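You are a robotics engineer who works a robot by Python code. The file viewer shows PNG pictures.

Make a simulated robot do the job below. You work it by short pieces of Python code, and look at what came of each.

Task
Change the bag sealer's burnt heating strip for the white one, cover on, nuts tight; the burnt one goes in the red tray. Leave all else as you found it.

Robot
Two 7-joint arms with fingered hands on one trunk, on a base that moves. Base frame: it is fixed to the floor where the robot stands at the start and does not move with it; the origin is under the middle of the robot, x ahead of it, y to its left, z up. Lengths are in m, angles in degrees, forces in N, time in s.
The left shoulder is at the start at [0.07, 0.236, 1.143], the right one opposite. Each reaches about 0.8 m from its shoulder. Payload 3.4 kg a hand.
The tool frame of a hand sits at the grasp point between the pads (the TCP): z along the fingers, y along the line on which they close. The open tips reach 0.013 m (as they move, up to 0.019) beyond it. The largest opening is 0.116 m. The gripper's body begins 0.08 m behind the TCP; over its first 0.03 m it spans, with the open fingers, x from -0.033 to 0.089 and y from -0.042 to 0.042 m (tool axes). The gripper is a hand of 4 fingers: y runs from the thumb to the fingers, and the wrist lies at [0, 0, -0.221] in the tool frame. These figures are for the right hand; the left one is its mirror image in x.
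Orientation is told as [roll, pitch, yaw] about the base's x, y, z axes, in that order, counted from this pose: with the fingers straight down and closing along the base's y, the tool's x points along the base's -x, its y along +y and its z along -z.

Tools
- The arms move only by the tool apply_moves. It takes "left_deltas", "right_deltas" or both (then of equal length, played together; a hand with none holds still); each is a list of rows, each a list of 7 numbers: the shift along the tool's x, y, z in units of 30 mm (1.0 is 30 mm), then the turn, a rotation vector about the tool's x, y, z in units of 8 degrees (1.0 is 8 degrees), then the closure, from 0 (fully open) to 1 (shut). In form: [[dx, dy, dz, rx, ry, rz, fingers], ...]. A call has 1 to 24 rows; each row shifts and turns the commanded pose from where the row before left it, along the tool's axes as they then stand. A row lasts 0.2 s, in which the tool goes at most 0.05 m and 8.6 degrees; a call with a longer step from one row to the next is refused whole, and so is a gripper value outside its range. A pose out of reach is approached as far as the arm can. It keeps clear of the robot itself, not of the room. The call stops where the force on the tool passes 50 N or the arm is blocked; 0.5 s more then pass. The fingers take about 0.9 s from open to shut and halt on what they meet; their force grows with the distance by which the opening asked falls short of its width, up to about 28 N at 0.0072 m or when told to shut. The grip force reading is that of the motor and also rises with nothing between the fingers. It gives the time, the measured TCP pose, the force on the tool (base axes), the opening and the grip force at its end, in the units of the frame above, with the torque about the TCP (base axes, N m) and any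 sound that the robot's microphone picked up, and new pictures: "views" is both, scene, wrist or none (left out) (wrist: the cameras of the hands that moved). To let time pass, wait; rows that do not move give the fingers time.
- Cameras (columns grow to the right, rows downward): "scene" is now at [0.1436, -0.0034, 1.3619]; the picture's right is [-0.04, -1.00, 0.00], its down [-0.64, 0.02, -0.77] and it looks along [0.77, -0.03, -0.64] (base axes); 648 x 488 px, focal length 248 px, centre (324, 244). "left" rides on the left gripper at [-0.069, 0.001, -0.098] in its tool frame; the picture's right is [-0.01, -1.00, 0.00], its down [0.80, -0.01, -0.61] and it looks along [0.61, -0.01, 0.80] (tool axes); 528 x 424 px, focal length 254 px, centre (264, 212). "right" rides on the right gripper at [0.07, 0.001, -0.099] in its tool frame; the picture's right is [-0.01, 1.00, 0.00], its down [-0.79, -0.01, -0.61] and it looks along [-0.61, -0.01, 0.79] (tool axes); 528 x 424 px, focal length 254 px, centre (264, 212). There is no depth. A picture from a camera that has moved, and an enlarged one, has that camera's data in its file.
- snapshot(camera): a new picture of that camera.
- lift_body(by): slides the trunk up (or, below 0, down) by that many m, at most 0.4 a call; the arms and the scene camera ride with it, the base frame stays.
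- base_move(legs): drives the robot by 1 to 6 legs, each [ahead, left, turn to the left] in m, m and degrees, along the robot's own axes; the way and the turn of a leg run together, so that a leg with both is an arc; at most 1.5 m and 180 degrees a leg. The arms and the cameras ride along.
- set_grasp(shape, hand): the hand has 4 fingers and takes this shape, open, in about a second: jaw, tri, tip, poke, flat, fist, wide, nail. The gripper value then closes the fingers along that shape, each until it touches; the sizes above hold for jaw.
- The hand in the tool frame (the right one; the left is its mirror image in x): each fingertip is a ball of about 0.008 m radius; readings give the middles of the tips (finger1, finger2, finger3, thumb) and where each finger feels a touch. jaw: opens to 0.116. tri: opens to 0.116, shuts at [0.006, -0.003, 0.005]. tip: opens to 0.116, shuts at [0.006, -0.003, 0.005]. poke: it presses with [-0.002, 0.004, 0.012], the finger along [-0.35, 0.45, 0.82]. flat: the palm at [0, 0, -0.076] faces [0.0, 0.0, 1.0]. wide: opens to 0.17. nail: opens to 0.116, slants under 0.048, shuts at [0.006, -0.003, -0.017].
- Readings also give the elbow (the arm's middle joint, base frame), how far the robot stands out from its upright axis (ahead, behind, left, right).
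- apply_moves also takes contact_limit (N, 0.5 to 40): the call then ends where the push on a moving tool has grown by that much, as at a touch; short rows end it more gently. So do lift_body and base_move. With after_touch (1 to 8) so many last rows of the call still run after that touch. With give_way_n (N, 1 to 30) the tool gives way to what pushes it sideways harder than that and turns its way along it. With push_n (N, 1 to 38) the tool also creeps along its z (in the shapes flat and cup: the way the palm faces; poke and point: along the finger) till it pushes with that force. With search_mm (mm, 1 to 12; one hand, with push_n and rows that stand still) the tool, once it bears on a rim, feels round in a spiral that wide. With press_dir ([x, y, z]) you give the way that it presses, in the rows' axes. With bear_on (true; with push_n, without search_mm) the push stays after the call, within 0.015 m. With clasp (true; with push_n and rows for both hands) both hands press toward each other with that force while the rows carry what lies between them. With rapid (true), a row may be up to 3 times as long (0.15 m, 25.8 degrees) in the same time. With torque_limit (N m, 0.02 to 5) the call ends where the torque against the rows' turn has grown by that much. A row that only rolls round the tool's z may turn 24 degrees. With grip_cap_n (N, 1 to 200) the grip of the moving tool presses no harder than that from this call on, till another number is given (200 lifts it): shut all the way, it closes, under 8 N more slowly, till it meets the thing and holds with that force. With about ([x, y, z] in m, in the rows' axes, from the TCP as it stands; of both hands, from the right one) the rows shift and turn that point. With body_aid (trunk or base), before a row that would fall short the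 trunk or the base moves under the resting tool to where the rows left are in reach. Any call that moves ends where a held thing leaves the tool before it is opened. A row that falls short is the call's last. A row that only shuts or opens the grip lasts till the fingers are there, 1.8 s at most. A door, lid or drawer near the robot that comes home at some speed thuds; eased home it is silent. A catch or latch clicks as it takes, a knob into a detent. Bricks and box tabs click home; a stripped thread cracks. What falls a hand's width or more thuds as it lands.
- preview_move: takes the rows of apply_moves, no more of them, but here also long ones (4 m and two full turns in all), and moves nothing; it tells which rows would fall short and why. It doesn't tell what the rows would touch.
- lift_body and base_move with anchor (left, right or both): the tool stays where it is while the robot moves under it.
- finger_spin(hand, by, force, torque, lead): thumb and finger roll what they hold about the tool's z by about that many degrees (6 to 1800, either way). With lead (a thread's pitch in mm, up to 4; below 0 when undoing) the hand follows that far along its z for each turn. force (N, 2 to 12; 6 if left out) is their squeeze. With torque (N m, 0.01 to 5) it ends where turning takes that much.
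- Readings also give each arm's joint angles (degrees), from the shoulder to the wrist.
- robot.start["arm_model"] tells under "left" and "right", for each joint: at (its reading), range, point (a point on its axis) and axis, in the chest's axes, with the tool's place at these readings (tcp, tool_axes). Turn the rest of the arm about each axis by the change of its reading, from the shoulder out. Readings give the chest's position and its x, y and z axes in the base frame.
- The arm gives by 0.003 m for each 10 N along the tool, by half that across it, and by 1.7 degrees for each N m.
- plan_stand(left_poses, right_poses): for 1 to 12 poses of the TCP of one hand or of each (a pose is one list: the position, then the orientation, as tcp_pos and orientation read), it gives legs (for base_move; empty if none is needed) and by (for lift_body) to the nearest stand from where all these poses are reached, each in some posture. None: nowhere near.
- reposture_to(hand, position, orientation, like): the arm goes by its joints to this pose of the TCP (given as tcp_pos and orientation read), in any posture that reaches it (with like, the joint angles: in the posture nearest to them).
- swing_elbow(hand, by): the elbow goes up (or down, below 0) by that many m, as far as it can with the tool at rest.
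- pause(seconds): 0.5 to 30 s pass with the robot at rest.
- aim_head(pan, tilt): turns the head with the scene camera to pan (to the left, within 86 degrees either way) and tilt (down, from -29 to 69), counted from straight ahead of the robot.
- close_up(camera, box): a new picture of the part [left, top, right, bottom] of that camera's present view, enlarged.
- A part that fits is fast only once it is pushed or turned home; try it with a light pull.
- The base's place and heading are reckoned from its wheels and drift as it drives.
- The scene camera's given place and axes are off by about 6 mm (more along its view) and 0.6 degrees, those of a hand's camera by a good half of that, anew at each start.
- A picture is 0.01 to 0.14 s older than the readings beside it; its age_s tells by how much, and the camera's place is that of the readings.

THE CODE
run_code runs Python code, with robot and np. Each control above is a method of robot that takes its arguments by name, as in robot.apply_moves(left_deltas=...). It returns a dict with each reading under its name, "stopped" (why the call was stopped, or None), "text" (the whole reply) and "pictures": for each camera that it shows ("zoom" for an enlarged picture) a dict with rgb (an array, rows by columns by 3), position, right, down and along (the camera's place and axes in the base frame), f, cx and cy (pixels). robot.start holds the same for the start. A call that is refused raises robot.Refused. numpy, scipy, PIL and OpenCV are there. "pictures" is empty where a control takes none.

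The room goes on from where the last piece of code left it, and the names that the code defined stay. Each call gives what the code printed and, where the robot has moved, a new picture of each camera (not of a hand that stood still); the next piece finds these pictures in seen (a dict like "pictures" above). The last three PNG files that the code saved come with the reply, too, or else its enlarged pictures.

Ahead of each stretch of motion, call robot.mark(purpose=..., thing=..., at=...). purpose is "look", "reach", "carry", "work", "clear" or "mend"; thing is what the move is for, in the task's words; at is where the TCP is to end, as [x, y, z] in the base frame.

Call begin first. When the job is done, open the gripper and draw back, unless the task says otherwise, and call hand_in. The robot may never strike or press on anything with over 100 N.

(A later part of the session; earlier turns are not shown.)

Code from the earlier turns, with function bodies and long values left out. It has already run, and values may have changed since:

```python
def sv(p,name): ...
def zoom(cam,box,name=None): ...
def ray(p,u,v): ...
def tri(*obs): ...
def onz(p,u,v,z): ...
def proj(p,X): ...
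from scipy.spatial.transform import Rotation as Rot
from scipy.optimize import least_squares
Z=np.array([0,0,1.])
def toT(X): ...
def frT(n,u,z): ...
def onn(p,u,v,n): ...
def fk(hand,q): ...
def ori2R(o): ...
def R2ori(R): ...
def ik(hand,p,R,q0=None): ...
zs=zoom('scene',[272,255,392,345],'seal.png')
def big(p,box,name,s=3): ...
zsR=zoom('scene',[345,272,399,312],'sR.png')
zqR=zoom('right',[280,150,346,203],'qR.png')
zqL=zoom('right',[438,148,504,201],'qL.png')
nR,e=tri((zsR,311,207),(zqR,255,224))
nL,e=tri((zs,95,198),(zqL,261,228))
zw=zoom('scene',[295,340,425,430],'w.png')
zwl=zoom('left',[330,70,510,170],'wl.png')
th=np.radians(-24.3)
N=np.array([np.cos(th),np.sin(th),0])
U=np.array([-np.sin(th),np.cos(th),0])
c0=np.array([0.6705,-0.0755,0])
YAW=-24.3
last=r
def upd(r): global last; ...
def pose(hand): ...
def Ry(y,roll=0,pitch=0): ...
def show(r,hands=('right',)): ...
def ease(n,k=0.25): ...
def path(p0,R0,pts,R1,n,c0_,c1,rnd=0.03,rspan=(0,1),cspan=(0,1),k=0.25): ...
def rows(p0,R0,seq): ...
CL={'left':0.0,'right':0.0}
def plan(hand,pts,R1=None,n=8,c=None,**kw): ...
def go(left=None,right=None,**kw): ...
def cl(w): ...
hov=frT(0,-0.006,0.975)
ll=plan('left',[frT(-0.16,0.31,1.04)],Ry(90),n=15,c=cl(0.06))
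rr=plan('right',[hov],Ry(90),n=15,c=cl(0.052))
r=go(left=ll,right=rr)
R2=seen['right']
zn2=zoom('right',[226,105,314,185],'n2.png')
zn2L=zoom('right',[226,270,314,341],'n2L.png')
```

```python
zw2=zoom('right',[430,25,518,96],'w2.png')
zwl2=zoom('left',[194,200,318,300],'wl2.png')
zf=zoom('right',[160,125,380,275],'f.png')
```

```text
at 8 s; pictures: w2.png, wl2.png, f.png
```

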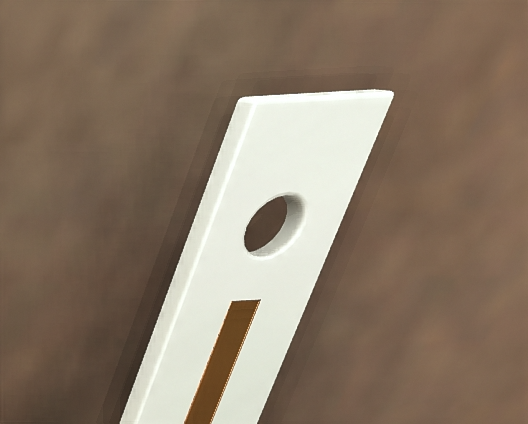

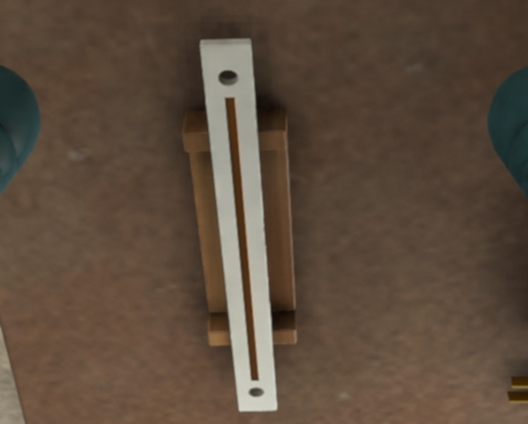

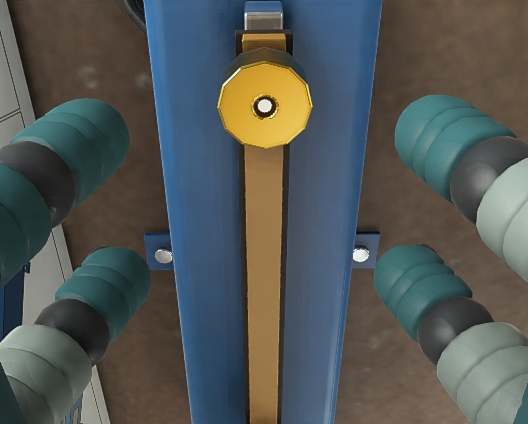

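```python
OBS=[]  # (cam, view id, picture, u, v, point name or fixed xyz, sigma px)
def ob(cam,vid,p,u,v,pt,s=1.5): OBS.append((cam,vid,{k:p[k] for k in p if k!='rgb'},u,v,pt,s))
ob('scene','s1',zsR,311,207,'nR');ob('scene','s1',zs,95,198,'nL');ob('scene','s1',zw,549,206,'wR');ob('scene','s1',zw,79,247,'wL')
ob('right','r1',zqR,255,224,'nR');ob('right','r1',zqL,261,228,'nL')
ob('right','r2',zn2,266,270,'nR');ob('right','r2',zn2L,264,231,'nL');ob('right','r2',zw2,275,225,'wR')
ob('left','l1',zwl,451,215,'wR');ob('left','l1',zwl,56,229,'wL')
ob('left','l2',zwl2,228,78,'wL');ob('left','l2',zwl2,256,392,'wR')
P,R=pose('right');T=np.array(last['right_fingertips'])
for t,(u,v) in zip(T,[(432,131),(404,274),(121,276),(92,135)]):
    print(proj(zf,P+R@t).round(0),(u,v));ob('right',None,zf,u,v,P+R@t,5)
CAL={c:np.zeros(6) for c in('scene','left','right')}
def fix(cam,p,x=None,dv=None):
    x=CAL[cam] if x is None else x
    A=np.array([p['right'],p['down'],p['along']]).T
    q=dict(p);q['position']=np.array(p['position'])+A@x[:3];B=A@Rot.from_rotvec(x[3:]).as_matrix()
    if dv is not None: q['position']=q['position']+dv[:3];B=Rot.from_rotvec(dv[3:]).as_matrix()@B
    q['right'],q['down'],q['along']=B.T;return q
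PTS={'nR':nR,'nL':nL,'wR':frT(-0.17,-0.05,0.84),'wL':frT(-0.17,0.14,0.84)}
DIST=[('nR','nL',0.19),('wR','wL',0.19)];LEVEL=[('nR','nL'),('wR','wL')]
def BA():
    cams=list(CAL);vids=sorted({o[1] for o in OBS if o[1]});names=list(PTS)
    def un(x):
        return {c:x[6*i:6*i+6] for i,c in enumerate(cams)},{v:x[18+6*i:24+6*i] for i,v in enumerate(vids)},{n:x[18+6*len(vids)+3*i:][:3] for i,n in enumerate(names)}
    def f(x):
        C,Vv,Pp=un(x);e=[]
        for cam,vid,p,u,v,pt,s in OBS:
            X=Pp[pt] if isinstance(pt,str) else pt
            e+=list((proj(fix(cam,p,C[cam],Vv.get(vid)),X)-[u,v])/s)
        for c in cams:
            k=1 if c=='scene' else .6;e+=list(C[c]/(k*np.array([.004,.004,.006,.007,.007,.007])))
        for v in vids: e+=list(Vv[v]/np.array([.0007]*3+[.0015]*3))
        for a,b,d in DIST: e.append((np.linalg.norm(Pp[a]-Pp[b])-d)/0.001)
        for a,b in LEVEL: e.append((Pp[a][2]-Pp[b][2])/0.0003)
        return np.array(e)
    x0=np.r_[np.zeros(18+6*len(vids)),np.concatenate([PTS[n] for n in names])]
    s=least_squares(f,x0,x_scale=0.001);C,Vv,Pp=un(s.x);sd=un(np.sqrt(np.diag(np.linalg.inv(s.jac.T@s.jac))))
    for c in cams: CAL[c]=C[c].copy();print(c,(C[c][:3]*1000).round(1),np.degrees(C[c][3:]).round(2))
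    for n in names: PTS[n]=Pp[n].copy();print(n,toT(Pp[n]),'+-',(sd[2][n]*1000).round(1))
    print('cost',round(2*s.cost,1),'n',len(s.fun)-len(s.x));return Vv
Vv=BA();print(np.linalg.norm(PTS['nR']-PTS['nL']),np.linalg.norm(PTS['wR']-PTS['wL']))
```

```text
[431. 110.] (432, 131)
[401. 267.] (404, 274)
[ 97. 271.] (121, 276)
[ 63. 119.] (92, 135)
scene [ 0.6  0.6 -1.6] [-0.04  0.12  0.04]
left [ 2.  -1.  -7.3] [0.05 0.18 0.22]
right [-2.1 -2.  -6. ] [-0.06 -0.33 -0.12]
nR [-0.0027 -0.0023  0.911 ] +- [0.7 0.7 1.4]
nL [-0.0033  0.1876  0.9111] +- [1.  0.9 1.4]
wR [-0.1716 -0.0493  0.8367] +- [0.9 0.9 1.6]
wL [-0.1793  0.1405  0.8367] +- [0.8 0.8 1.6]
cost 20.9 n 26
0.18993039053509617 0.18991543451646176
at 8 s; pictures: none, as the robot has not moved
```

```python
OBS[:]=[o for o in OBS if o[1]]
ob('right',None,zf,262,135,P+R@((T[0]+T[3])/2),np.array([2,20]));ob('right',None,zf,262.5,277,P+R@((T[1]+T[2])/2),np.array([2,20]))
Vv=BA()
def F(cam,p,vid=None): return fix(cam,p,None,Vv.get(vid))
def onu(p,u,v,uu):
    o,d=ray(p,u,v);t=(uu-(o-c0)@U)/(d@U);return o+t*d
a=F('scene',zsR,'s1');b=F('right',zqR,'r1');c=F('right',zn2,'r2')
n0=toT(PTS['nR'])[0]
print('nut dia',np.linalg.norm(onz(c,162,272,.911)-onz(c,371,271,.911)))
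d=F('right',zn2L,'r2');uL=toT(PTS['nL'])[1]
print('left nut front edge top/bottom',toT(onu(d,264,190,uL-0.014)),toT(onu(d,264,141,uL-0.014)))
print('right nut edge top/bottom',toT(onu(c,266,171,toT(PTS['nR'])[1]-0.014)),toT(onu(c,266,140,toT(PTS['nR'])[1]-0.014)))
for zz in (0.899,0.895,0.891):
    print(zz,'cover',toT(onz(c,222,400,zz)),toT(onz(c,307,400,zz)),'strip',toT(onz(c,207,400,zz)),toT(onz(c,321,400,zz)))
print('scene: cover far top, near top, near bottom, strip near top, strip near bottom, bed bottom')
print(toT(onn(a,100,241,n0+.006)),toT(onn(a,100,290,n0-.006)),toT(onn(a,100,305,n0-.006)),toT(onn(a,100,314,n0-.009)),toT(onn(a,100,328,n0-.009)),toT(onn(a,100,357,n0-.006)))
```

```text
scene [0.5 1.5 0.5] [-0.11  0.1   0.02]
left [ 2.1 -1.9 -6. ] [0.09 0.17 0.18]
right [-2.3 -2.7 -3.3] [-0.01 -0.26 -0.12]
nR [-0.0026 -0.0019  0.9089] +- [0.7 0.7 2.2]
nL [-0.0033  0.1878  0.9089] +- [1.  0.9 2.2]
wR [-0.1713 -0.0489  0.8349] +- [1.  0.9 2.2]
wL [-0.1792  0.1407  0.8349] +- [0.9 0.8 2.2]
cost 14.5 n 22
nut dia 0.02747653544390197
left nut front edge top/bottom [-0.0033  0.1738  0.9092] [-0.0035  0.1738  0.8985]
right nut edge top/bottom [-0.0025 -0.0159  0.9103] [-0.0026 -0.0159  0.8992]
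0.899 cover [0.0038 0.0238 0.899 ] [-0.0091  0.0238  0.899 ] strip [0.006  0.0237 0.899 ] [-0.0111  0.0237  0.899 ]
0.895 cover [0.0038 0.026  0.895 ] [-0.0093  0.0261  0.895 ] strip [0.0061 0.026  0.895 ] [-0.0115  0.0261  0.895 ]
0.891 cover [0.0039 0.0283 0.891 ] [-0.0094  0.0284  0.891 ] strip [0.0062 0.0283 0.891 ] [-0.0116  0.0284  0.891 ]
scene: cover far top, near top, near bottom, strip near top, strip near bottom, bed bottom
[0.0034 0.0375 0.8931] [-0.0086  0.039   0.8928] [-0.0086  0.0387  0.8882] [-0.0116  0.0391  0.8892] [-0.0116  0.0388  0.8848] [-0.0086  0.0374  0.8716]
at 8 s; pictures: none, as the robot has not moved
```

```python
tp=PTS['nR']+U*0.019;tp[2]=0.909
robot.mark(purpose="reach",thing="right nut",at=tp.round(3).tolist())
r=go(right=plan('right',[tp+Z*0.03,tp],Ry(90),n=7,c=cl(0.038)));show(r)
zn3=zoom('right',[194,105,344,225],'n3.png')
zh3=zoom('scene',[335,255,407,309],'h3.png')
```

```text
t 9.7 stopped None
right T [-0.0033  0.0174  0.9091] ori [0.2, -0.2, 65.8] F [-0.1, 0.3, 0.3] M [-0.02, 0.02, -0.03] open 0.0389 grip 0.0
   tips [[0.0194, 0.0271, 0.0045], [-0.0183, 0.027, 0.0039], [-0.0193, -0.0254, 0.0039], [0.0182, -0.0269, 0.0037]] q [86.9, 29.5, -87.9, 85.7, -92.6, 90.3, 55.9]
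at 10 s; pictures: scene, right, n3.png, h3.png
```

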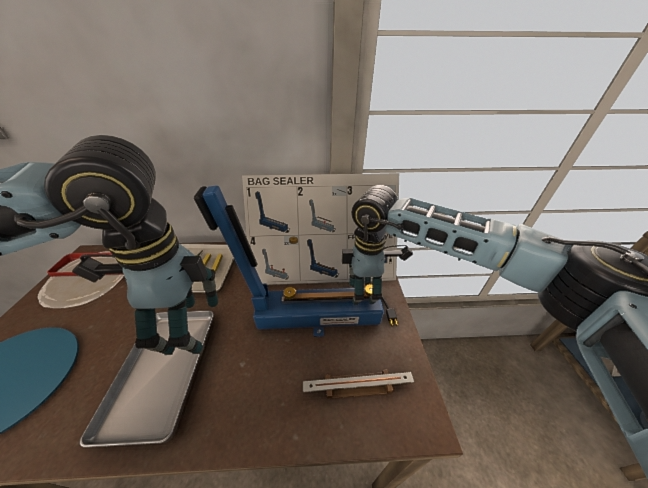

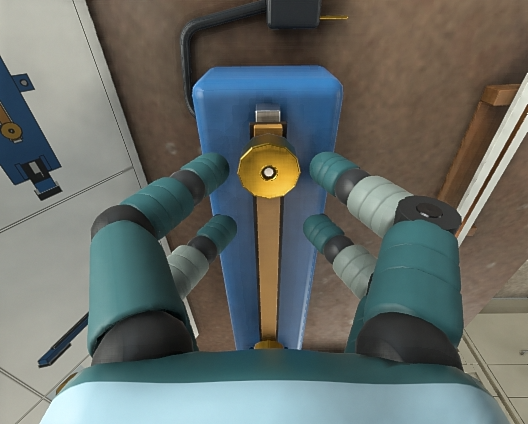

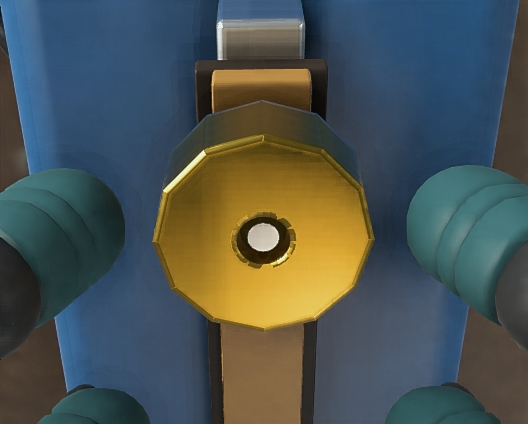

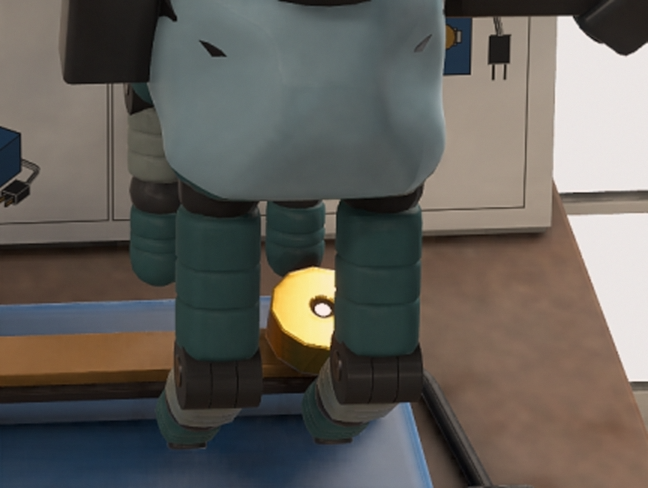

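```python
ob('right','r3',zn3,264,240,'nR');Vv=BA()
robot.mark(purpose="work",thing="right nut",at=tp.round(3).tolist())
r=upd(robot.finger_spin(hand='right',by=-90,force=8,lead=-1.5));print(r['text'])
zn4=zoom('right',[194,105,344,225],'n4.png')
zh4=zoom('scene',[335,255,407,309],'h4.png')
```

```text
scene [0.4 1.4 0.2] [-0.09  0.1   0.04]
left [ 2.  -1.7 -6.1] [0.08 0.17 0.19]
right [-2.4 -3.  -3.6] [-0.08 -0.21 -0.1 ]
nR [-0.0029 -0.0017  0.9096] +- [0.6 0.7 2.2]
nL [-0.0036  0.1879  0.9097] +- [0.9 0.9 2.2]
wR [-0.1715 -0.0485  0.8356] +- [0.9 0.8 2.2]
wL [-0.1793  0.1409  0.8356] +- [0.8 0.8 2.2]
cost 16.9 n 24
time: 37.5
left_tcp_pos: [0.6506, 0.2731, 1.0415]
left_orientation: [-0.1, 0.1, 65.8]
left_wrist_force: [0.0, -0.7, -0.1]
left_mean force: [0.06, 0.13, 0.03]
left_wrist_torque: [0.05, 0.04, 0.03]
left_opening: 0.0596
left_grip_force: 0.1
left_shape: jaw
left_fingertips: [[-0.0187, 0.0381, 0.005], [0.0185, 0.0383, 0.0049], [0.0191, -0.0385, 0.0049], [-0.0182, -0.0374, 0.0055]]
left_joint angles: [111.8, 58.3, -89.0, 126.2, -69.3, 98.7, 69.8]
left_elbow: [0.6404, 0.5752, 1.2052]
right_tcp_pos: [0.6821, -0.0577, 0.9132]
right_orientation: [-2.0, 0.3, 144.5]
right_wrist_force: [-0.1, -0.2, 0.6]
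right_mean force: [-0.91, 0.3, 0.27]
right_wrist_torque: [-0.05, 0.0, 0.03]
right_opening: 0.0
right_grip_force: 28.2
right_shape: tip
right_fingertips: [[0.0197, 0.0044, 0.0054], [-0.0187, 0.0063, 0.0036], [-0.0192, -0.0032, 0.0043], [0.0185, -0.0039, 0.0033]]
right_joint angles: [86.6, 29.6, -86.7, 85.1, -92.8, 89.3, -23.4]
right_elbow: [0.3986, -0.195, 1.1278]
trunk travel left (down, up): [-0.65, 0.29]
robot x, y, heading: [0.2461, 0.2528, -24.3]
stands out: [0.618, 0.263, 0.515, 0.412]
chest position: [0.2527, 0.2532, 1.1441]
chest axes: [[0.9109, -0.4126, -0.0029], [0.4126, 0.9109, -0.0004], [0.0028, -0.0008, 1.0]]
head pan, tilt: [-2.1, 39.4]
fingers rolled: -45.0
strokes: 2
stopped: the grip shut on nothing
at 38 s; pictures: scene, right, n4.png, h4.png
```

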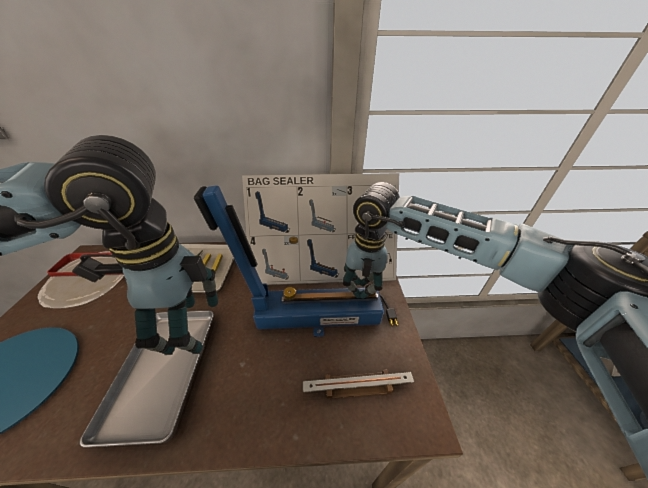

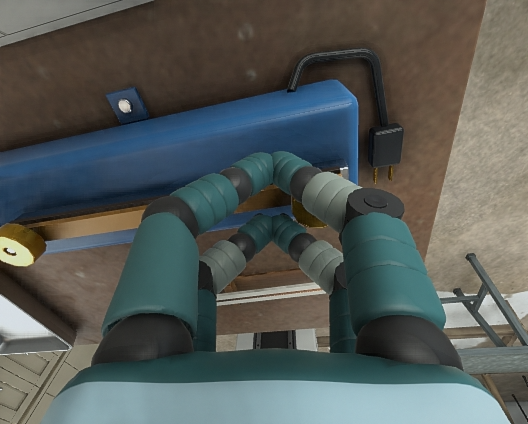

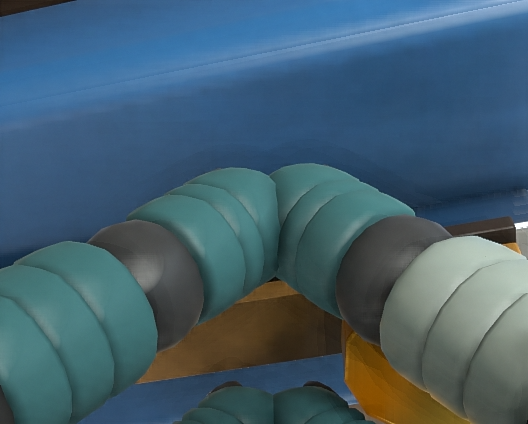

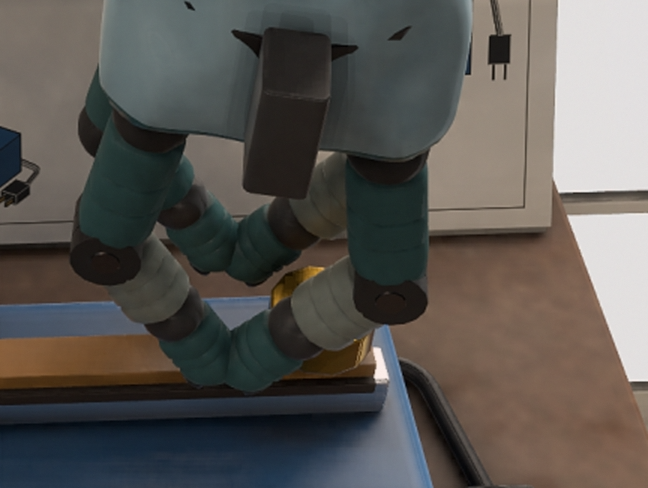

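```python
CL['right']=1.0
p0,R0=pose('right');tp=PTS['nR'].copy();tp[2]=0.9105
up=p0+Z*0.02
seq=path(p0,R0,[up],Ry(169),3,1,0.95)
n=8;s=ease(n,0.2)
for si in s: seq.append((up+(tp+Z*0.022-up)*min(1,si*1.3),Ry(169*(1-si)),0.95+(cl(0.03)-0.95)*min(1,si*1.5)))
print(np.abs(np.array(rows(p0,R0,seq))).max(0))
n=10;s=ease(n,0.2);seq=seq[:3]
for si in s: seq.append((up+(tp+Z*0.022-up)*min(1,si*1.3),Ry(169*(1-si)),0.95+(cl(0.03)-0.95)*min(1,si*1.5)))
seq+=path(seq[-1][0],seq[-1][1],[tp],Ry(0),4,cl(0.03),cl(0.03))
rr=rows(p0,R0,seq);print(np.abs(np.array(rr)).max(0))
print(robot.preview_move(right_deltas=rr)['text'])
robot.mark(purpose="mend",thing="right nut",at=tp.round(3).tolist())
try: r=go(right=rr)
except robot.Refused as e: print('refused',e)
show(r)
zn5=zoom('right',[194,140,344,260],'n5.png')
```

```text
[0.15430154 0.14642322 0.28562348 0.10711445 0.01625678 3.25
 0.98571429]
[0.12537    0.1216986  0.28562348 0.10711445 0.01625678 2.640625
 0.98571429]
every row is in reach
right fingertips at the last pose, as now bent (base frame): [[0.652, -0.063, 0.906], [0.687, -0.078, 0.907], [0.683, -0.086, 0.907], [0.648, -0.071, 0.908]]
refused row 5 steps farther than a row can; nothing moved
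t 37.5 stopped the grip shut on nothing
right T [0.0032 0.021  0.9132] ori [-2.0, 0.3, 144.5] F [-0.1, -0.2, 0.6] M [-0.05, 0.0, 0.03] open 0.0 grip 28.2
   tips [[0.0197, 0.0044, 0.0054], [-0.0187, 0.0063, 0.0036], [-0.0192, -0.0032, 0.0043], [0.0185, -0.0039, 0.0033]] q [86.6, 29.6, -86.7, 85.1, -92.8, 89.3, -23.4]
   left_mean force [0.06, 0.13, 0.03]
   right_mean force [-0.91, 0.3, 0.27]
   fingers rolled -45.0
at 38 s; pictures: scene, n5.png
```

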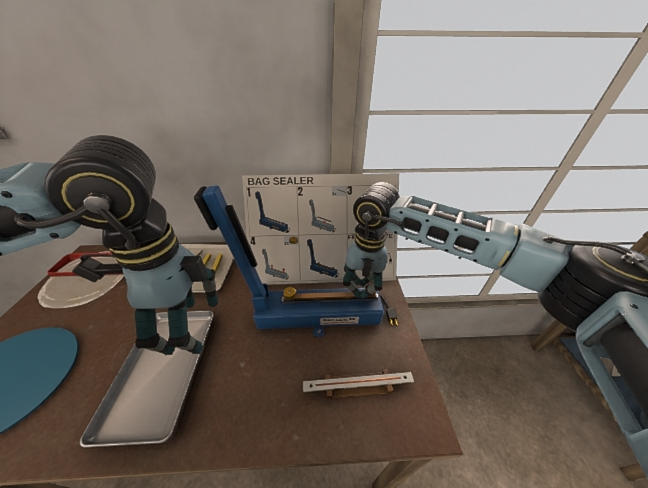

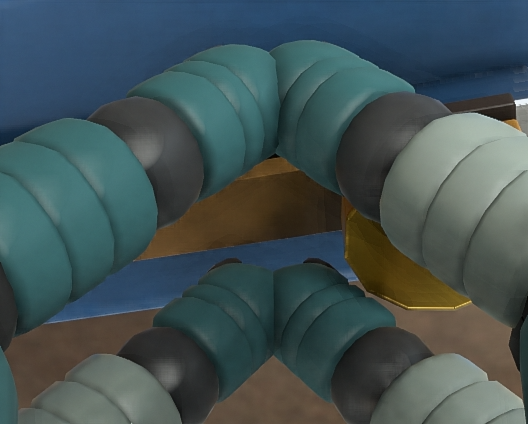

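```python
seq=path(p0,R0,[p0+Z*0.02,tp+Z*0.022],Ry(169),5,1,0.95,rnd=0.008)
rr=rows(p0,R0,seq)
def roll(deg,c,n=None,k=0.2,c1=None):
    # deg: change of yaw (+ = counter-clockwise from above); pure rolls
    n=n or max(2,int(np.ceil(abs(deg)/23.5/(1-k))));s=np.diff(np.r_[0,ease(n,k)]);c1=c if c1 is None else c1
    return [[0,0,0,0,0,float(-deg*x/8),float(c+(c1-c)*min(1,(i+1)/min(n,4)))] for i,x in enumerate(s)]
rr+=roll(-169,0.95,c1=cl(0.03))
rr+=rows(tp+Z*0.022,Ry(0),path(tp+Z*0.022,Ry(0),[tp],Ry(0),4,cl(0.03),cl(0.03)))
r=go(right=rr);show(r)
zn5=zoom('right',[194,140,344,260],'n5.png')
zh5=zoom('scene',[335,255,407,309],'h5.png')
```

```text
t 41.7 stopped None
right T [-4.200e-03 -7.000e-04  9.098e-01] ori [-0.2, 0.0, -24.4] F [-0.1, -0.7, 0.6] M [0.0, 0.02, 0.0] open 0.0309 grip 0.0
   tips [[0.0193, 0.0239, 0.0058], [-0.0193, 0.0228, 0.0042], [-0.0189, -0.023, 0.0033], [0.0193, -0.0234, 0.0049]] q [85.4, 32.4, -85.6, 87.6, -94.2, 91.8, 145.1]
at 42 s; pictures: scene, right, n5.png, h5.png
```

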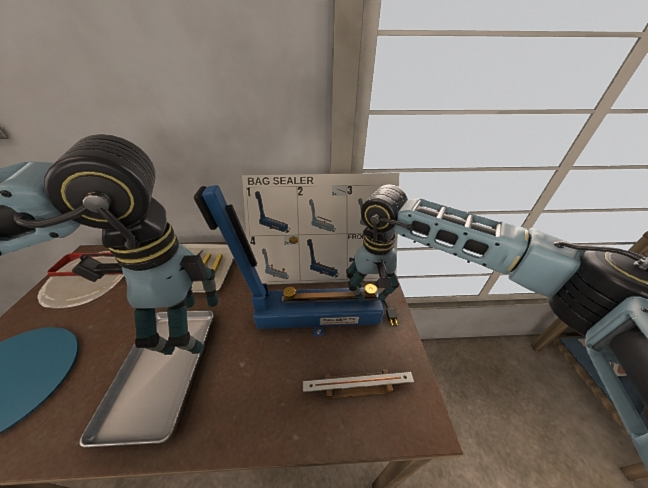

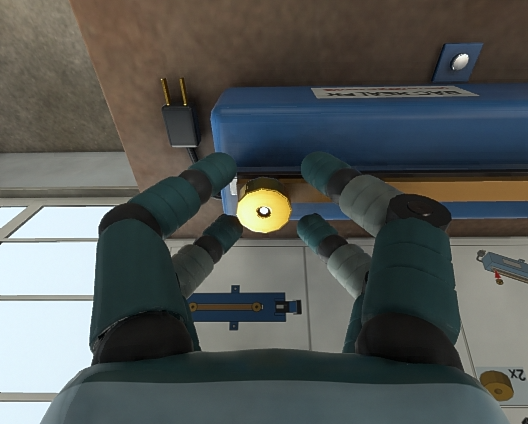

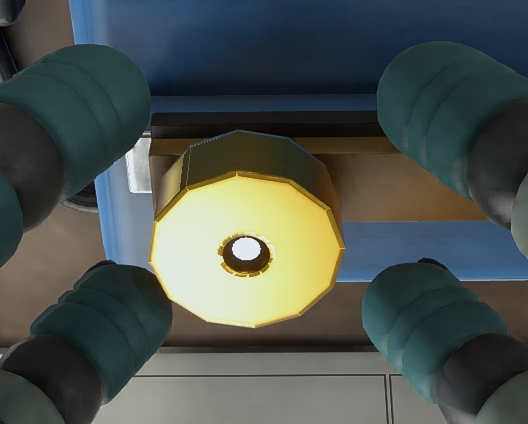

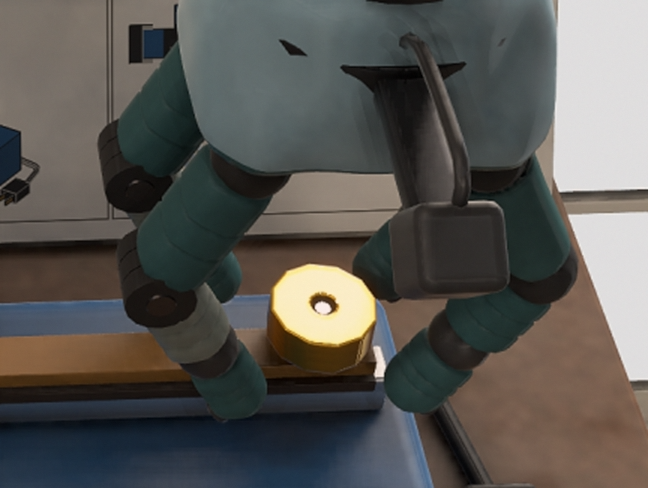

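```python
ob('right','r4',zn5,246,254,'nR');Vv=BA()
print({k:(v[:3]*1000).round(1) for k,v in Vv.items()})
def intool(hand,p,u,v,zt):
    # point seen at pixel u,v lying at tool z = zt, in the tool frame
    P,R=pose(hand);o,d=ray(fix(hand,p),u,v);o=R.T@(o-P);d=R.T@d;return (o+d*(zt-o[2])/d[2]).round(4)
for zt in(-0.001,0,0.001): print(intool('right',zn5,246,254,zt),np.linalg.norm(intool('right',zn5,150,262,zt)-intool('right',zn5,345,248,zt)))
for (u,v) in [(105,92),(423,88),(137,308),(398,307)]: print(intool('right',zn5,u,v,0.005))
print(last['right_fingertips'])
```

```text
scene [0.3 1.5 0.3] [-0.12  0.08  0.02]
left [ 1.9 -1.8 -5.9] [0.08 0.17 0.2 ]
right [-2.4 -2.8 -3.4] [-0.03 -0.2  -0.12]
nR [-0.003  -0.0014  0.9092] +- [0.5 0.5 2.1]
nL [-0.0037  0.1882  0.9093] +- [0.9 0.8 2.1]
wR [-0.1717 -0.0484  0.8353] +- [0.8 0.8 2.2]
wL [-0.1795  0.141   0.8353] +- [0.8 0.7 2.2]
cost 17.9 n 26
{'l1': array([-0.2, -0.3,  0.2]), 'l2': array([-0.1,  0.4, -0.1]), 'r1': array([-0.1,  0.5, -0.2]), 'r2': array([0.2, 0.3, 0.3]), 'r3': array([-0.2, -0.7, -0.4]), 'r4': array([ 0.3, -0.1,  0.3]), 's1': array([-0.,  0., -0.])}
[ 0.0007 -0.0007 -0.001 ] 0.026898512970050966
[-0.     -0.0007  0.    ] 0.027089481353470023
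[-0.0008 -0.0008  0.001 ] 0.027388501236832948
[ 0.0223 -0.0185  0.005 ]
[0.0225 0.022  0.005 ]
[-0.0141 -0.0175  0.005 ]
[-0.0141  0.0222  0.005 ]
[[0.0193, 0.0239, 0.0058], [-0.0193, 0.0228, 0.0042], [-0.0189, -0.023, 0.0033], [0.0193, -0.0234, 0.0049]]
at 42 s; pictures: none, as the robot has not moved
```

```python
MOUNT={}
for h in('left','right'):
    p=robot.start['pictures'][h];P=np.array(robot.start[h+'_tcp_pos']);R=ori2R(robot.start[h+'_orientation'])
    MOUNT[h]=(R.T@(p['position']-P),R.T@np.array([p['right'],p['down'],p['along']]).T);print(h,MOUNT[h][0].round(4),MOUNT[h][1].round(4).T)
def campose(h,p):
    R=np.array([p['right'],p['down'],p['along']]).T@MOUNT[h][1].T;R=Rot.from_matrix(R).as_matrix()
    return np.array(p['position'])-R@MOUNT[h][0],R
for nm,p in dict(zf=zf,zn2=zn2,R2=R2,zn3=zn3,zn5=zn5,seen=seen['right']).items():
    P,R=campose('right',p);print(nm,toT(P),R2ori(R).round(2),p.get('age_s'))
print(toT(last['right_tcp_pos']),last['right_orientation'])
rz=robot.snapshot(camera='right');print(rz.keys());print(rz['text'])
```

```text
left [-0.0707  0.     -0.096 ] [[-8.600e-03 -1.000e+00  5.000e-04]
 [ 7.939e-01 -7.100e-03 -6.080e-01]
 [ 6.080e-01 -4.900e-03  7.939e-01]]
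right [ 0.0708  0.0027 -0.0986] [[-7.600e-03  1.000e+00 -6.000e-04]
 [-7.948e-01 -6.400e-03 -6.068e-01]
 [-6.068e-01 -4.000e-03  7.948e-01]]
zf [ 4.000e-04 -4.000e-03  9.757e-01] [-0.1   0.25 65.76] 0.027
zn2 [ 4.000e-04 -4.000e-03  9.757e-01] [-0.1   0.25 65.76] 0.027
R2 [ 4.000e-04 -4.000e-03  9.757e-01] [-0.1   0.25 65.76] 0.027
zn3 [-0.0013  0.0196  0.9106] [ 6.000e-02 -2.100e-01  6.569e+01] 0.032
zn5 [-4.300e-03 -8.000e-04  9.086e-01] [-3.200e-01  1.000e-02 -2.458e+01] 0.041
seen [-4.300e-03 -8.000e-04  9.086e-01] [-3.200e-01  1.000e-02 -2.458e+01] 0.041
[-4.200e-03 -7.000e-04  9.098e-01] [-0.2, 0.0, -24.4]
dict_keys(['stopped', 'text', 'taken', 'pictures'])
taken
at 42 s; pictures: none, as the robot has not moved
```

```python
MOUNT['right']=(np.array([0.0704,0.0007,-0.099]),MOUNT['right'][1])
MOUNT['left']=(np.array([-0.069,0.001,-0.098]),MOUNT['left'][1])
def snap(cam): return robot.snapshot(camera=cam)['pictures'][cam]
def pose(hand): return campose(hand,snap(hand))
OBS[:]=[o for o in OBS if o[1]]
def tipobs(hand,p,near,far,ymid=(0,0)):
    P,R=campose(hand,p);sx=1 if hand=='right' else -1
    ob(hand,None,p,*near,P+R@np.array([sx*.019,ymid[0],.005]),np.array([2,25])*p['f']/610);ob(hand,None,p,*far,P+R@np.array([-sx*.019,ymid[1],.005]),np.array([2,25])*p['f']/610)
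tipobs('right',zf,(262,135),(262.5,277));tipobs('right',zn5,(264,90),(267.5,307))
Vv=BA();print({k:(v[:3]*1000).round(1) for k,v in Vv.items()})
def intool(hand,p,u,v,zt):
    P,R=campose(hand,p);o,d=ray(fix(hand,p),u,v);o=R.T@(o-P);d=R.T@d;return (o+d*(zt-o[2])/d[2]).round(4)
for zt in(-0.001,0,0.001): print(intool('right',zn5,246,254,zt),np.linalg.norm(intool('right',zn5,150,262,zt)-intool('right',zn5,345,248,zt)))
for (u,v) in [(105,92),(423,88),(137,308),(398,307)]: print(intool('right',zn5,u,v,0.005))
P,R=pose('right');print(toT(P),R2ori(R))
```

```text
scene [ 0.3  1.2 -0.1] [-0.1   0.08  0.04]
left [ 1.9 -1.6 -6.2] [0.07 0.17 0.21]
right [-2.4 -2.5 -3.8] [-0.03 -0.22 -0.08]
nR [-0.003  -0.0015  0.9097] +- [0.5 0.5 2.1]
nL [-0.0036  0.1882  0.9098] +- [0.9 0.7 2.1]
wR [-0.1717 -0.0484  0.8359] +- [0.8 0.8 2.1]
wL [-0.1794  0.1411  0.8359] +- [0.8 0.7 2.1]
cost 19.8 n 30
{'l1': array([-0.2, -0.3,  0.2]), 'l2': array([-0.1,  0.4, -0.1]), 'r1': array([-0. ,  0.5, -0.2]), 'r2': array([0.2, 0.2, 0.2]), 'r3': array([-0.2, -0.7, -0.4]), 'r4': array([ 0.4, -0.1,  0.3]), 's1': array([-0.,  0., -0.])}
[-0.0014 -0.0027 -0.001 ] 0.02739671513156276
[-0.0021 -0.0027  0.    ] 0.02770415131347647
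[-0.0029 -0.0027  0.001 ] 0.027894981627525763
[ 0.0207 -0.0209  0.005 ]
[0.021  0.0204 0.005 ]
[-0.0164 -0.0198  0.005 ]
[-0.0164  0.0207  0.005 ]
[-0.0046  0.0012  0.9082] [-3.19808032e-01  1.38344510e-02 -2.45786553e+01]
at 42 s; pictures: none, as the robot has not moved
```

```python
tp=PTS['nR'].copy();tp[2]=PTS['nR'][2]+0.002
robot.mark(purpose="reach",thing="right nut",at=tp.round(3).tolist())
rr=plan('right',[tp],Ry(0),n=2,c=cl(0.018))+[[0]*6+[1.0]]
r=go(right=rr,grip_cap_n=20);print(r['text'])
P,R=pose('right');print(toT(P),R2ori(R))
zn6=zoom('right',[194,140,344,260],'n6.png')
zh6=zoom('scene',[335,255,407,309],'h6.png')
```

```text
time: 43.8
left_tcp_pos: [0.6509, 0.2731, 1.0413]
left_orientation: [-0.1, 0.1, 65.8]
left_wrist_force: [0.0, 0.3, 0.2]
left_wrist_torque: [0.0, -0.01, 0.01]
left_opening: 0.0596
left_grip_force: 0.1
left_shape: jaw
left_fingertips: [[-0.0187, 0.0381, 0.005], [0.0185, 0.0383, 0.0049], [0.0191, -0.0385, 0.0049], [-0.0182, -0.0374, 0.0055]]
left_joint angles: [111.9, 58.2, -88.9, 126.1, -69.2, 98.7, 69.8]
left_elbow: [0.6404, 0.5752, 1.2052]
right_tcp_pos: [0.6671, -0.0764, 0.9111]
right_orientation: [0.3, 0.2, -24.2]
right_wrist_force: [-1.7, 1.5, 0.0]
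right_wrist_torque: [-0.01, 0.0, 0.03]
right_opening: 0.0
right_grip_force: 13.6
right_shape: tip
right_fingertips: [[0.0188, 0.0028, 0.0033], [-0.0188, 0.0033, 0.0041], [-0.0191, -0.0018, 0.0036], [0.0206, -0.0018, 0.003]]
right_touch: [[0.0128, 0.0024, 0.0036], -, -, [0.0141, 0.0001, 0.0034]]
right_joint angles: [85.5, 33.0, -85.2, 87.4, -93.8, 91.9, 144.2]
right_elbow: [0.3857, -0.2035, 1.1254]
right joints allow a turn about the tool's z of: [30.0, -310.0]
trunk travel left (down, up): [-0.65, 0.29]
robot x, y, heading: [0.2461, 0.2528, -24.3]
stands out: [0.568, 0.263, 0.515, 0.427]
chest position: [0.2512, 0.2531, 1.143]
chest axes: [[0.9109, -0.4125, -0.0031], [0.4125, 0.9109, -0.0005], [0.003, -0.0008, 1.0]]
head pan, tilt: [-2.1, 39.4]
[-0.0031 -0.0035  0.9118] [  0.16508108   0.10913582 -24.40728062]
at 44 s; pictures: scene, right, n6.png, h6.png
```

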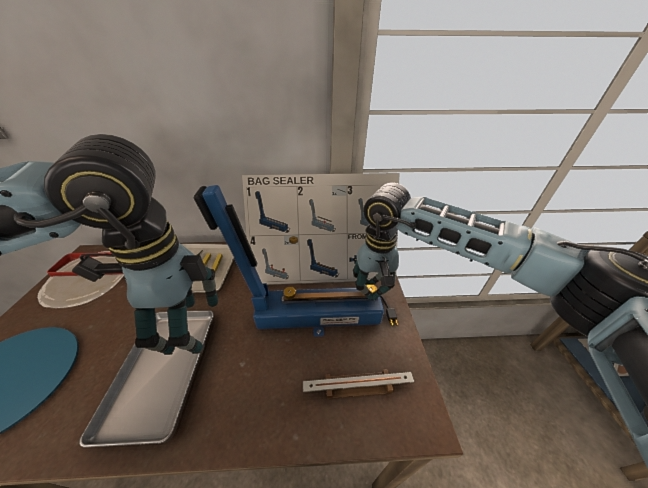

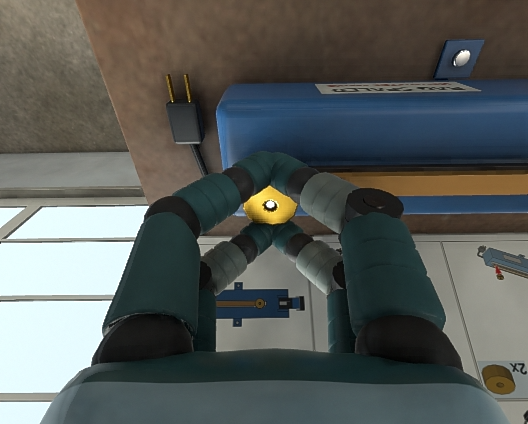

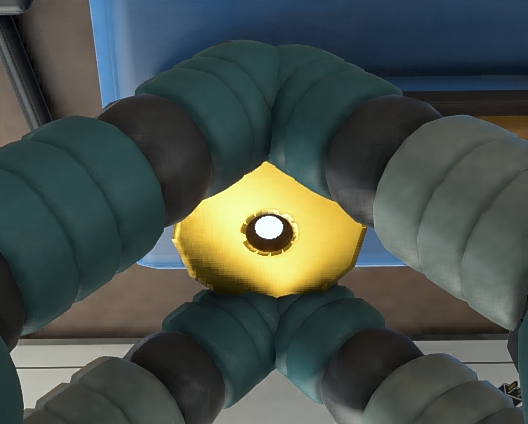

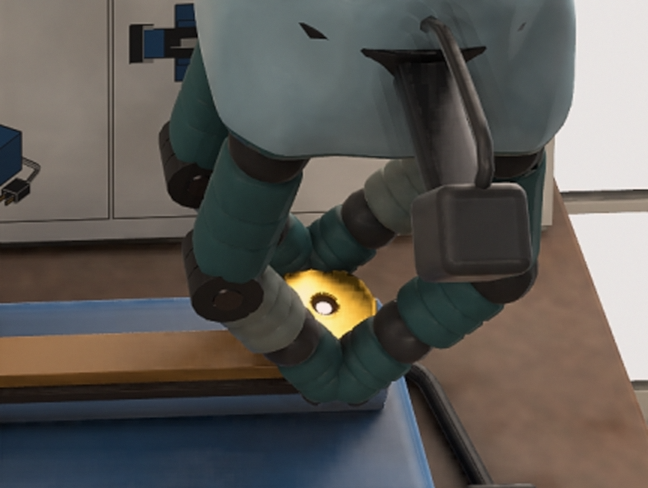

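```python
for zt in(0.001,0.002,0.003): print(intool('right',zn6,271,234,zt),np.linalg.norm(intool('right',zn6,173,234,zt)-intool('right',zn6,367,234,zt)))
x=intool('right',zn6,271,234,0.002)
d=np.array([x[0]+0.019,x[1],0])
robot.mark(purpose="mend",thing="right nut",at=(tp-N*0.019).round(3).tolist())
co=cl(0.040)
rr=[[0]*6+[co]]+[[*map(float,d*s/0.03),0,0,0,co] for s in(0.25,0.5,0.25)]
r=go(right=rr);show(r)
zn7=zoom('right',[194,170,344,290],'n7.png')
```

```text
[0.0006 0.0008 0.001 ] 0.027200735284179364
[-0.0001  0.0008  0.002 ] 0.027400729917285052
[-0.0008  0.0009  0.003 ] 0.02780071941515183
t 45.6 stopped None
right T [-0.0198 -0.0045  0.9142] ori [0.3, -0.1, -24.4] F [0.6, -0.2, -0.1] M [-0.03, -0.02, 0.02] open 0.0408 grip 0.0
   tips [[0.0184, 0.0276, 0.0047], [-0.0191, 0.0287, 0.0048], [-0.0187, -0.0291, 0.0052], [0.0189, -0.0283, 0.0056]] q [85.3, 35.4, -85.1, 93.0, -93.8, 92.0, 147.3]
at 46 s; pictures: scene, right, n7.png
```

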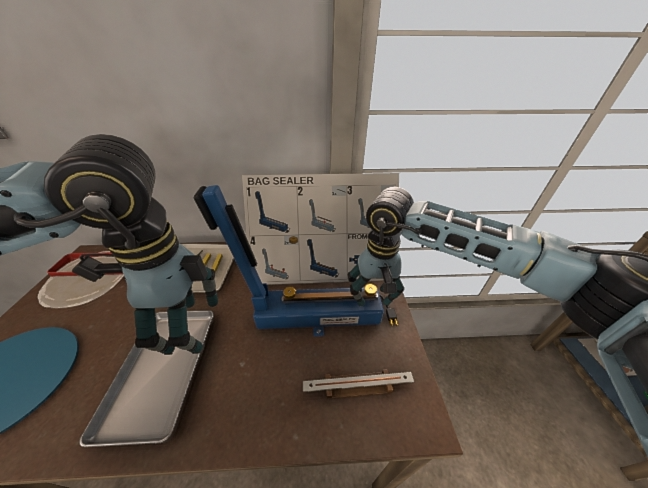

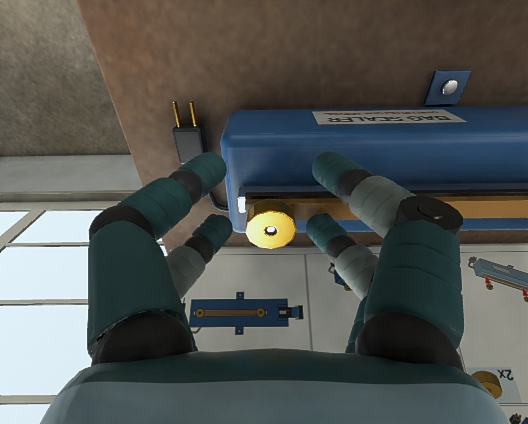

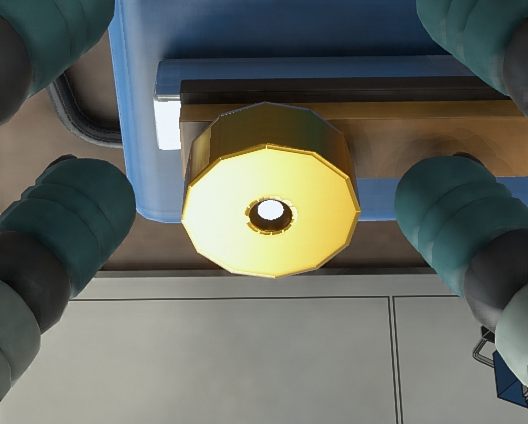

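```python
def nutpos(p,a,b,hand='right',D=0.0275):
    # a,b: two opposite corners of the top face (left and right)
    zs_=np.array([-0.01,0.05]);ds=[np.linalg.norm(intool_(hand,p,*a,z)-intool_(hand,p,*b,z)) for z in zs_]
    z=zs_[0]+(D-ds[0])/(ds[1]-ds[0])*(zs_[1]-zs_[0]);return ((intool_(hand,p,*a,z)+intool_(hand,p,*b,z))/2).round(4)
def intool_(hand,p,u,v,zt):
    P,R=campose(hand,p);o,d=ray(fix(hand,p),u,v);o=R.T@(o-P);d=R.T@d;return (o+d*(zt-o[2])/d[2])
print(nutpos(zn7,(181,218),(360,211)),nutpos(zn5,(150,262),(345,248)),nutpos(zn3,(153,241),(374,238)))
for p in(zn3,zn5,zn6,zn7): P,R=campose('right',p);print(toT(P),R2ori(R).round(2))
print(intool('right',zn7,98,197,0.005),intool('right',zn7,433,195,0.005))
```

```text
[-0.0169  0.0009  0.0026] [-0.0018 -0.0026 -0.0007] [ 0.0206 -0.0004 -0.0015]
[-0.0033  0.0192  0.9102] [ 6.000e-02 -2.100e-01  6.569e+01]
[-0.0046  0.0012  0.9082] [-3.200e-01  1.000e-02 -2.458e+01]
[-0.0031 -0.0035  0.9118] [  0.17   0.11 -24.41]
[-0.0196 -0.0021  0.9134] [  0.28  -0.11 -24.4 ]
[-0.0153 -0.0258  0.005 ] [-0.0152  0.026   0.005 ]
at 46 s; pictures: none, as the robot has not moved
```

```python
robot.mark(purpose="reach",thing="right nut",at=(tp-N*0.019).round(3).tolist())
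rr=[[0.002/0.03,0.0007/0.03,0.0015/0.03,0,0,0,cl(0.036)],[0]*6+[1.0]]
r=go(right=rr,grip_cap_n=20);show(r)
zn8=zoom('right',[194,170,344,290],'n8.png')
```

```text
t 48.4 stopped None
right T [-0.0242 -0.0029  0.9113] ori [0.4, 0.1, -24.4] F [-2.2, 1.1, -1.5] M [0.04, 0.03, 0.0] open 0.0048 grip 20.0
   tips [[0.0195, 0.006, 0.0044], [-0.0194, 0.0184, 0.0041], [-0.0192, -0.0182, 0.004], [0.0197, -0.0033, 0.0042]] q [85.1, 35.6, -85.1, 93.7, -93.8, 92.0, 147.8]
   right_touch [None, [-0.0209, 0.0139, 0.0043], [-0.0205, -0.013, 0.0039], None]
at 48 s; pictures: scene, right, n8.png
```

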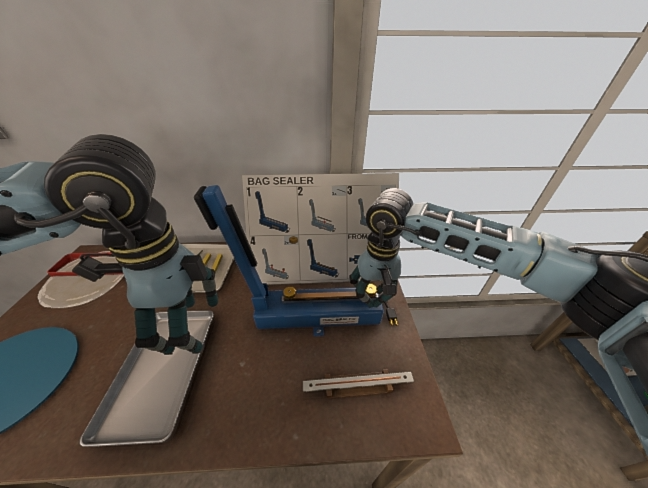

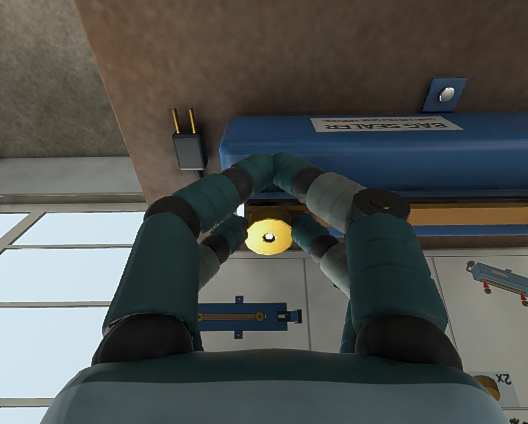

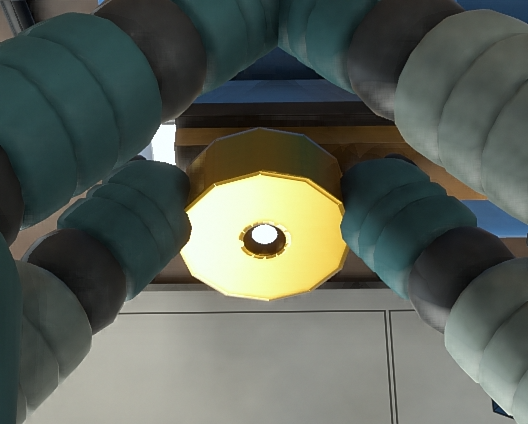

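```python
print(nutpos(zn8,(181,243),(349,236)),intool('right',zn8,265,239,0.001))
robot.mark(purpose="work",thing="right nut",at=(tp+U*-0.02).round(3).tolist())
AB=[-0.020,0,0]
def stroke(deg,c,lead=0.0,step=8.5,k=0.15):
    n=max(2,int(np.ceil(abs(deg)/step/(1-k))));s=np.diff(np.r_[0,ease(n,k)])
    return [[0,0,float(-lead*deg/360*x/0.03),0,0,float(-deg*x/8),float(c)] for x in s]
r=go(right=stroke(90,1.0,lead=0.002)+[[0]*6+[1.0]]*2,about=AB);show(r)
zn9=zoom('right',[194,170,344,290],'n9.png')
```

```text
[-0.0261  0.0001  0.0068] [-0.0205  0.0001  0.001 ]
t 51.4 stopped None
right T [-0.0026 -0.0252  0.912 ] ori [0.1, 0.0, 65.6] F [-3.1, -3.9, 0.5] M [-0.03, 0.02, 0.01] open 0.0047 grip 20.1
   tips [[0.0195, 0.006, 0.0044], [-0.0194, 0.0184, 0.0041], [-0.0192, -0.0182, 0.004], [0.0197, -0.0033, 0.0042]] q [87.8, 36.1, -87.8, 88.7, -91.9, 90.8, 52.6]
   left_mean force [0.01, -0.22, 0.01]
   right_mean force [-3.43, -4.3, 0.51]
   right_touch [None, [-0.021, 0.0124, 0.0044], [-0.0199, -0.013, 0.0038], None]
at 51 s; pictures: scene, right, n9.png
```

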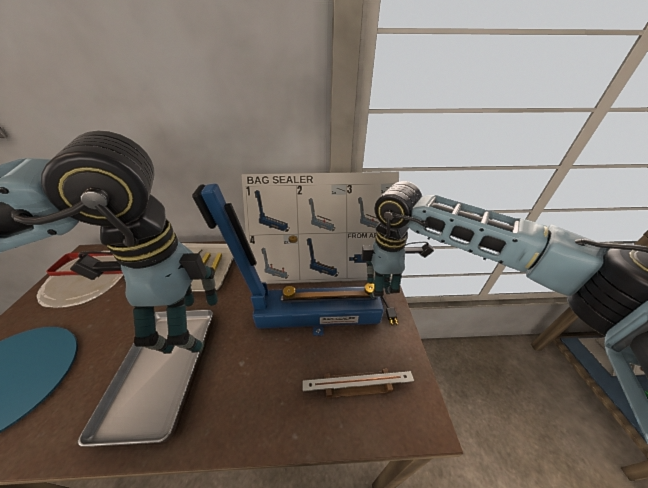

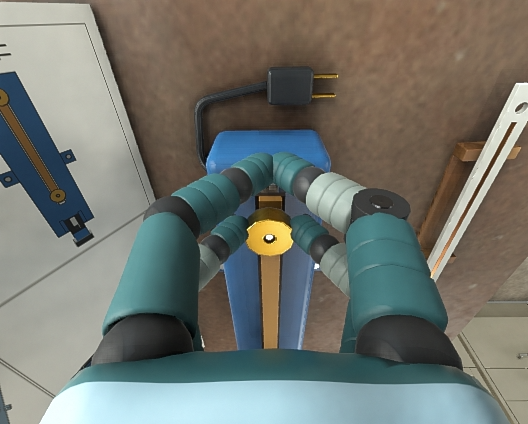

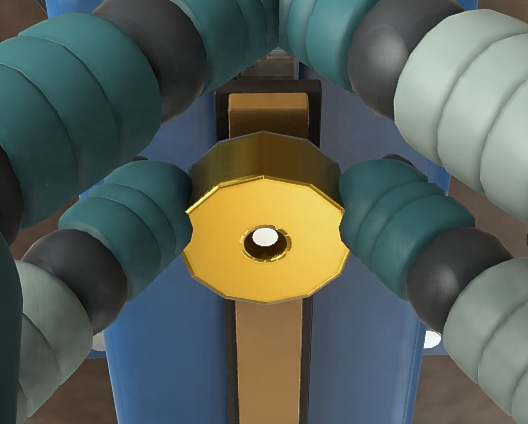

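```python
AB=[-0.0205,0,0]
try:
    r=go(right=stroke(205,1.0,lead=0.0025,step=15)+[[0]*6+[1.0]]*2,about=AB);print('plain')
except robot.Refused as e:
    print('refused',e)
    r=go(right=stroke(205,1.0,lead=0.0025,step=15)+[[0]*6+[1.0]]*2,about=AB,rapid=True)
show(r)
zn10=zoom('right',[194,170,344,290],'n10.png')
zh10=zoom('scene',[335,255,407,309],'h10.png')
```

```text
refused row 3 steps farther than a row can; nothing moved
t 55.4 stopped None
right T [-0.0121  0.018   0.9132] ori [0.1, 0.5, -89.2] F [-3.1, 5.4, -1.6] M [0.09, 0.03, -0.14] open 0.0045 grip 19.7
   tips [[0.0195, 0.006, 0.0044], [-0.0193, 0.0176, 0.004], [-0.0192, -0.0182, 0.004], [0.0197, -0.0033, 0.0042]] q [89.0, 30.9, -89.4, 88.3, -90.5, 89.7, -147.6]
   left_mean force [0.21, -0.33, 0.08]
   right_mean force [-3.33, 5.86, -2.54]
   right_touch [None, [-0.0206, 0.0126, 0.0033], [-0.0196, -0.014, 0.0039], None]
at 55 s; pictures: scene, right, n10.png, h10.png
```

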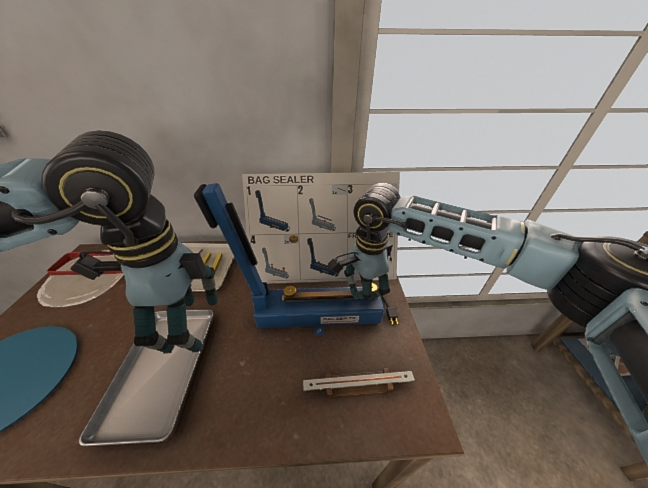

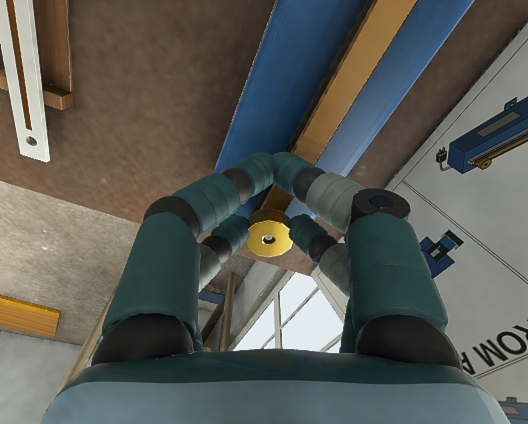

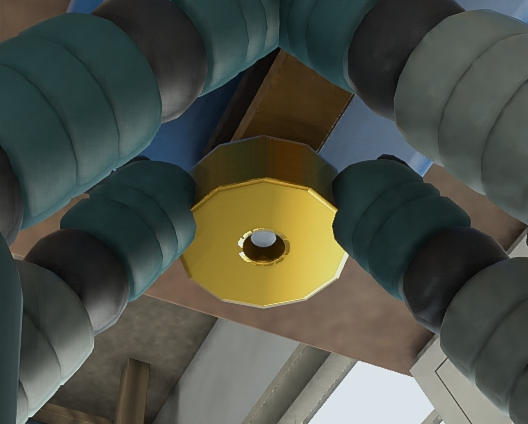

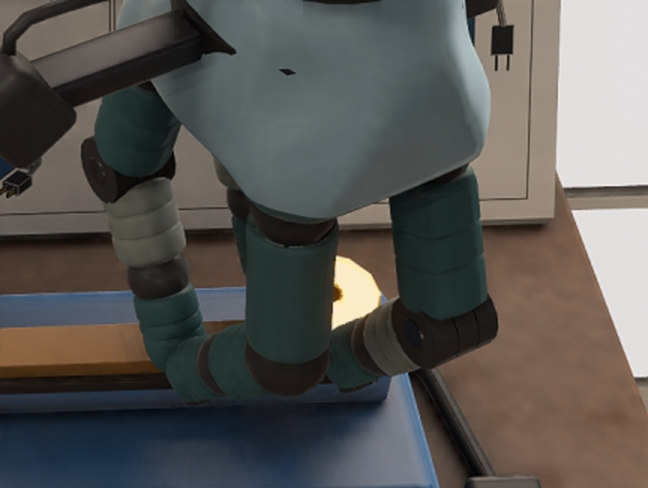

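```python
co=cl(0.040)
rr=[[0]*6+[co]]+stroke(-295,co,lead=0.0008,step=24)
r=go(right=rr,about=AB,rapid=True);show(r)
zn11=zoom('right',[224,195,312,266],'n11.png')
```

```text
t 60.6 stopped None
right T [-2.270e-02 -7.000e-04  9.134e-01] ori [0.0, -0.3, -24.4] F [-0.5, -0.4, 0.8] M [-0.02, 0.0, 0.0] open 0.0399 grip 0.1
   tips [[0.0192, 0.0277, 0.005], [-0.0189, 0.0278, 0.004], [-0.0188, -0.0284, 0.0048], [0.0192, -0.0285, 0.0045]] q [88.3, 35.4, -88.2, 93.5, -91.6, 90.6, 148.2]
at 61 s; pictures: scene, right, n11.png
```

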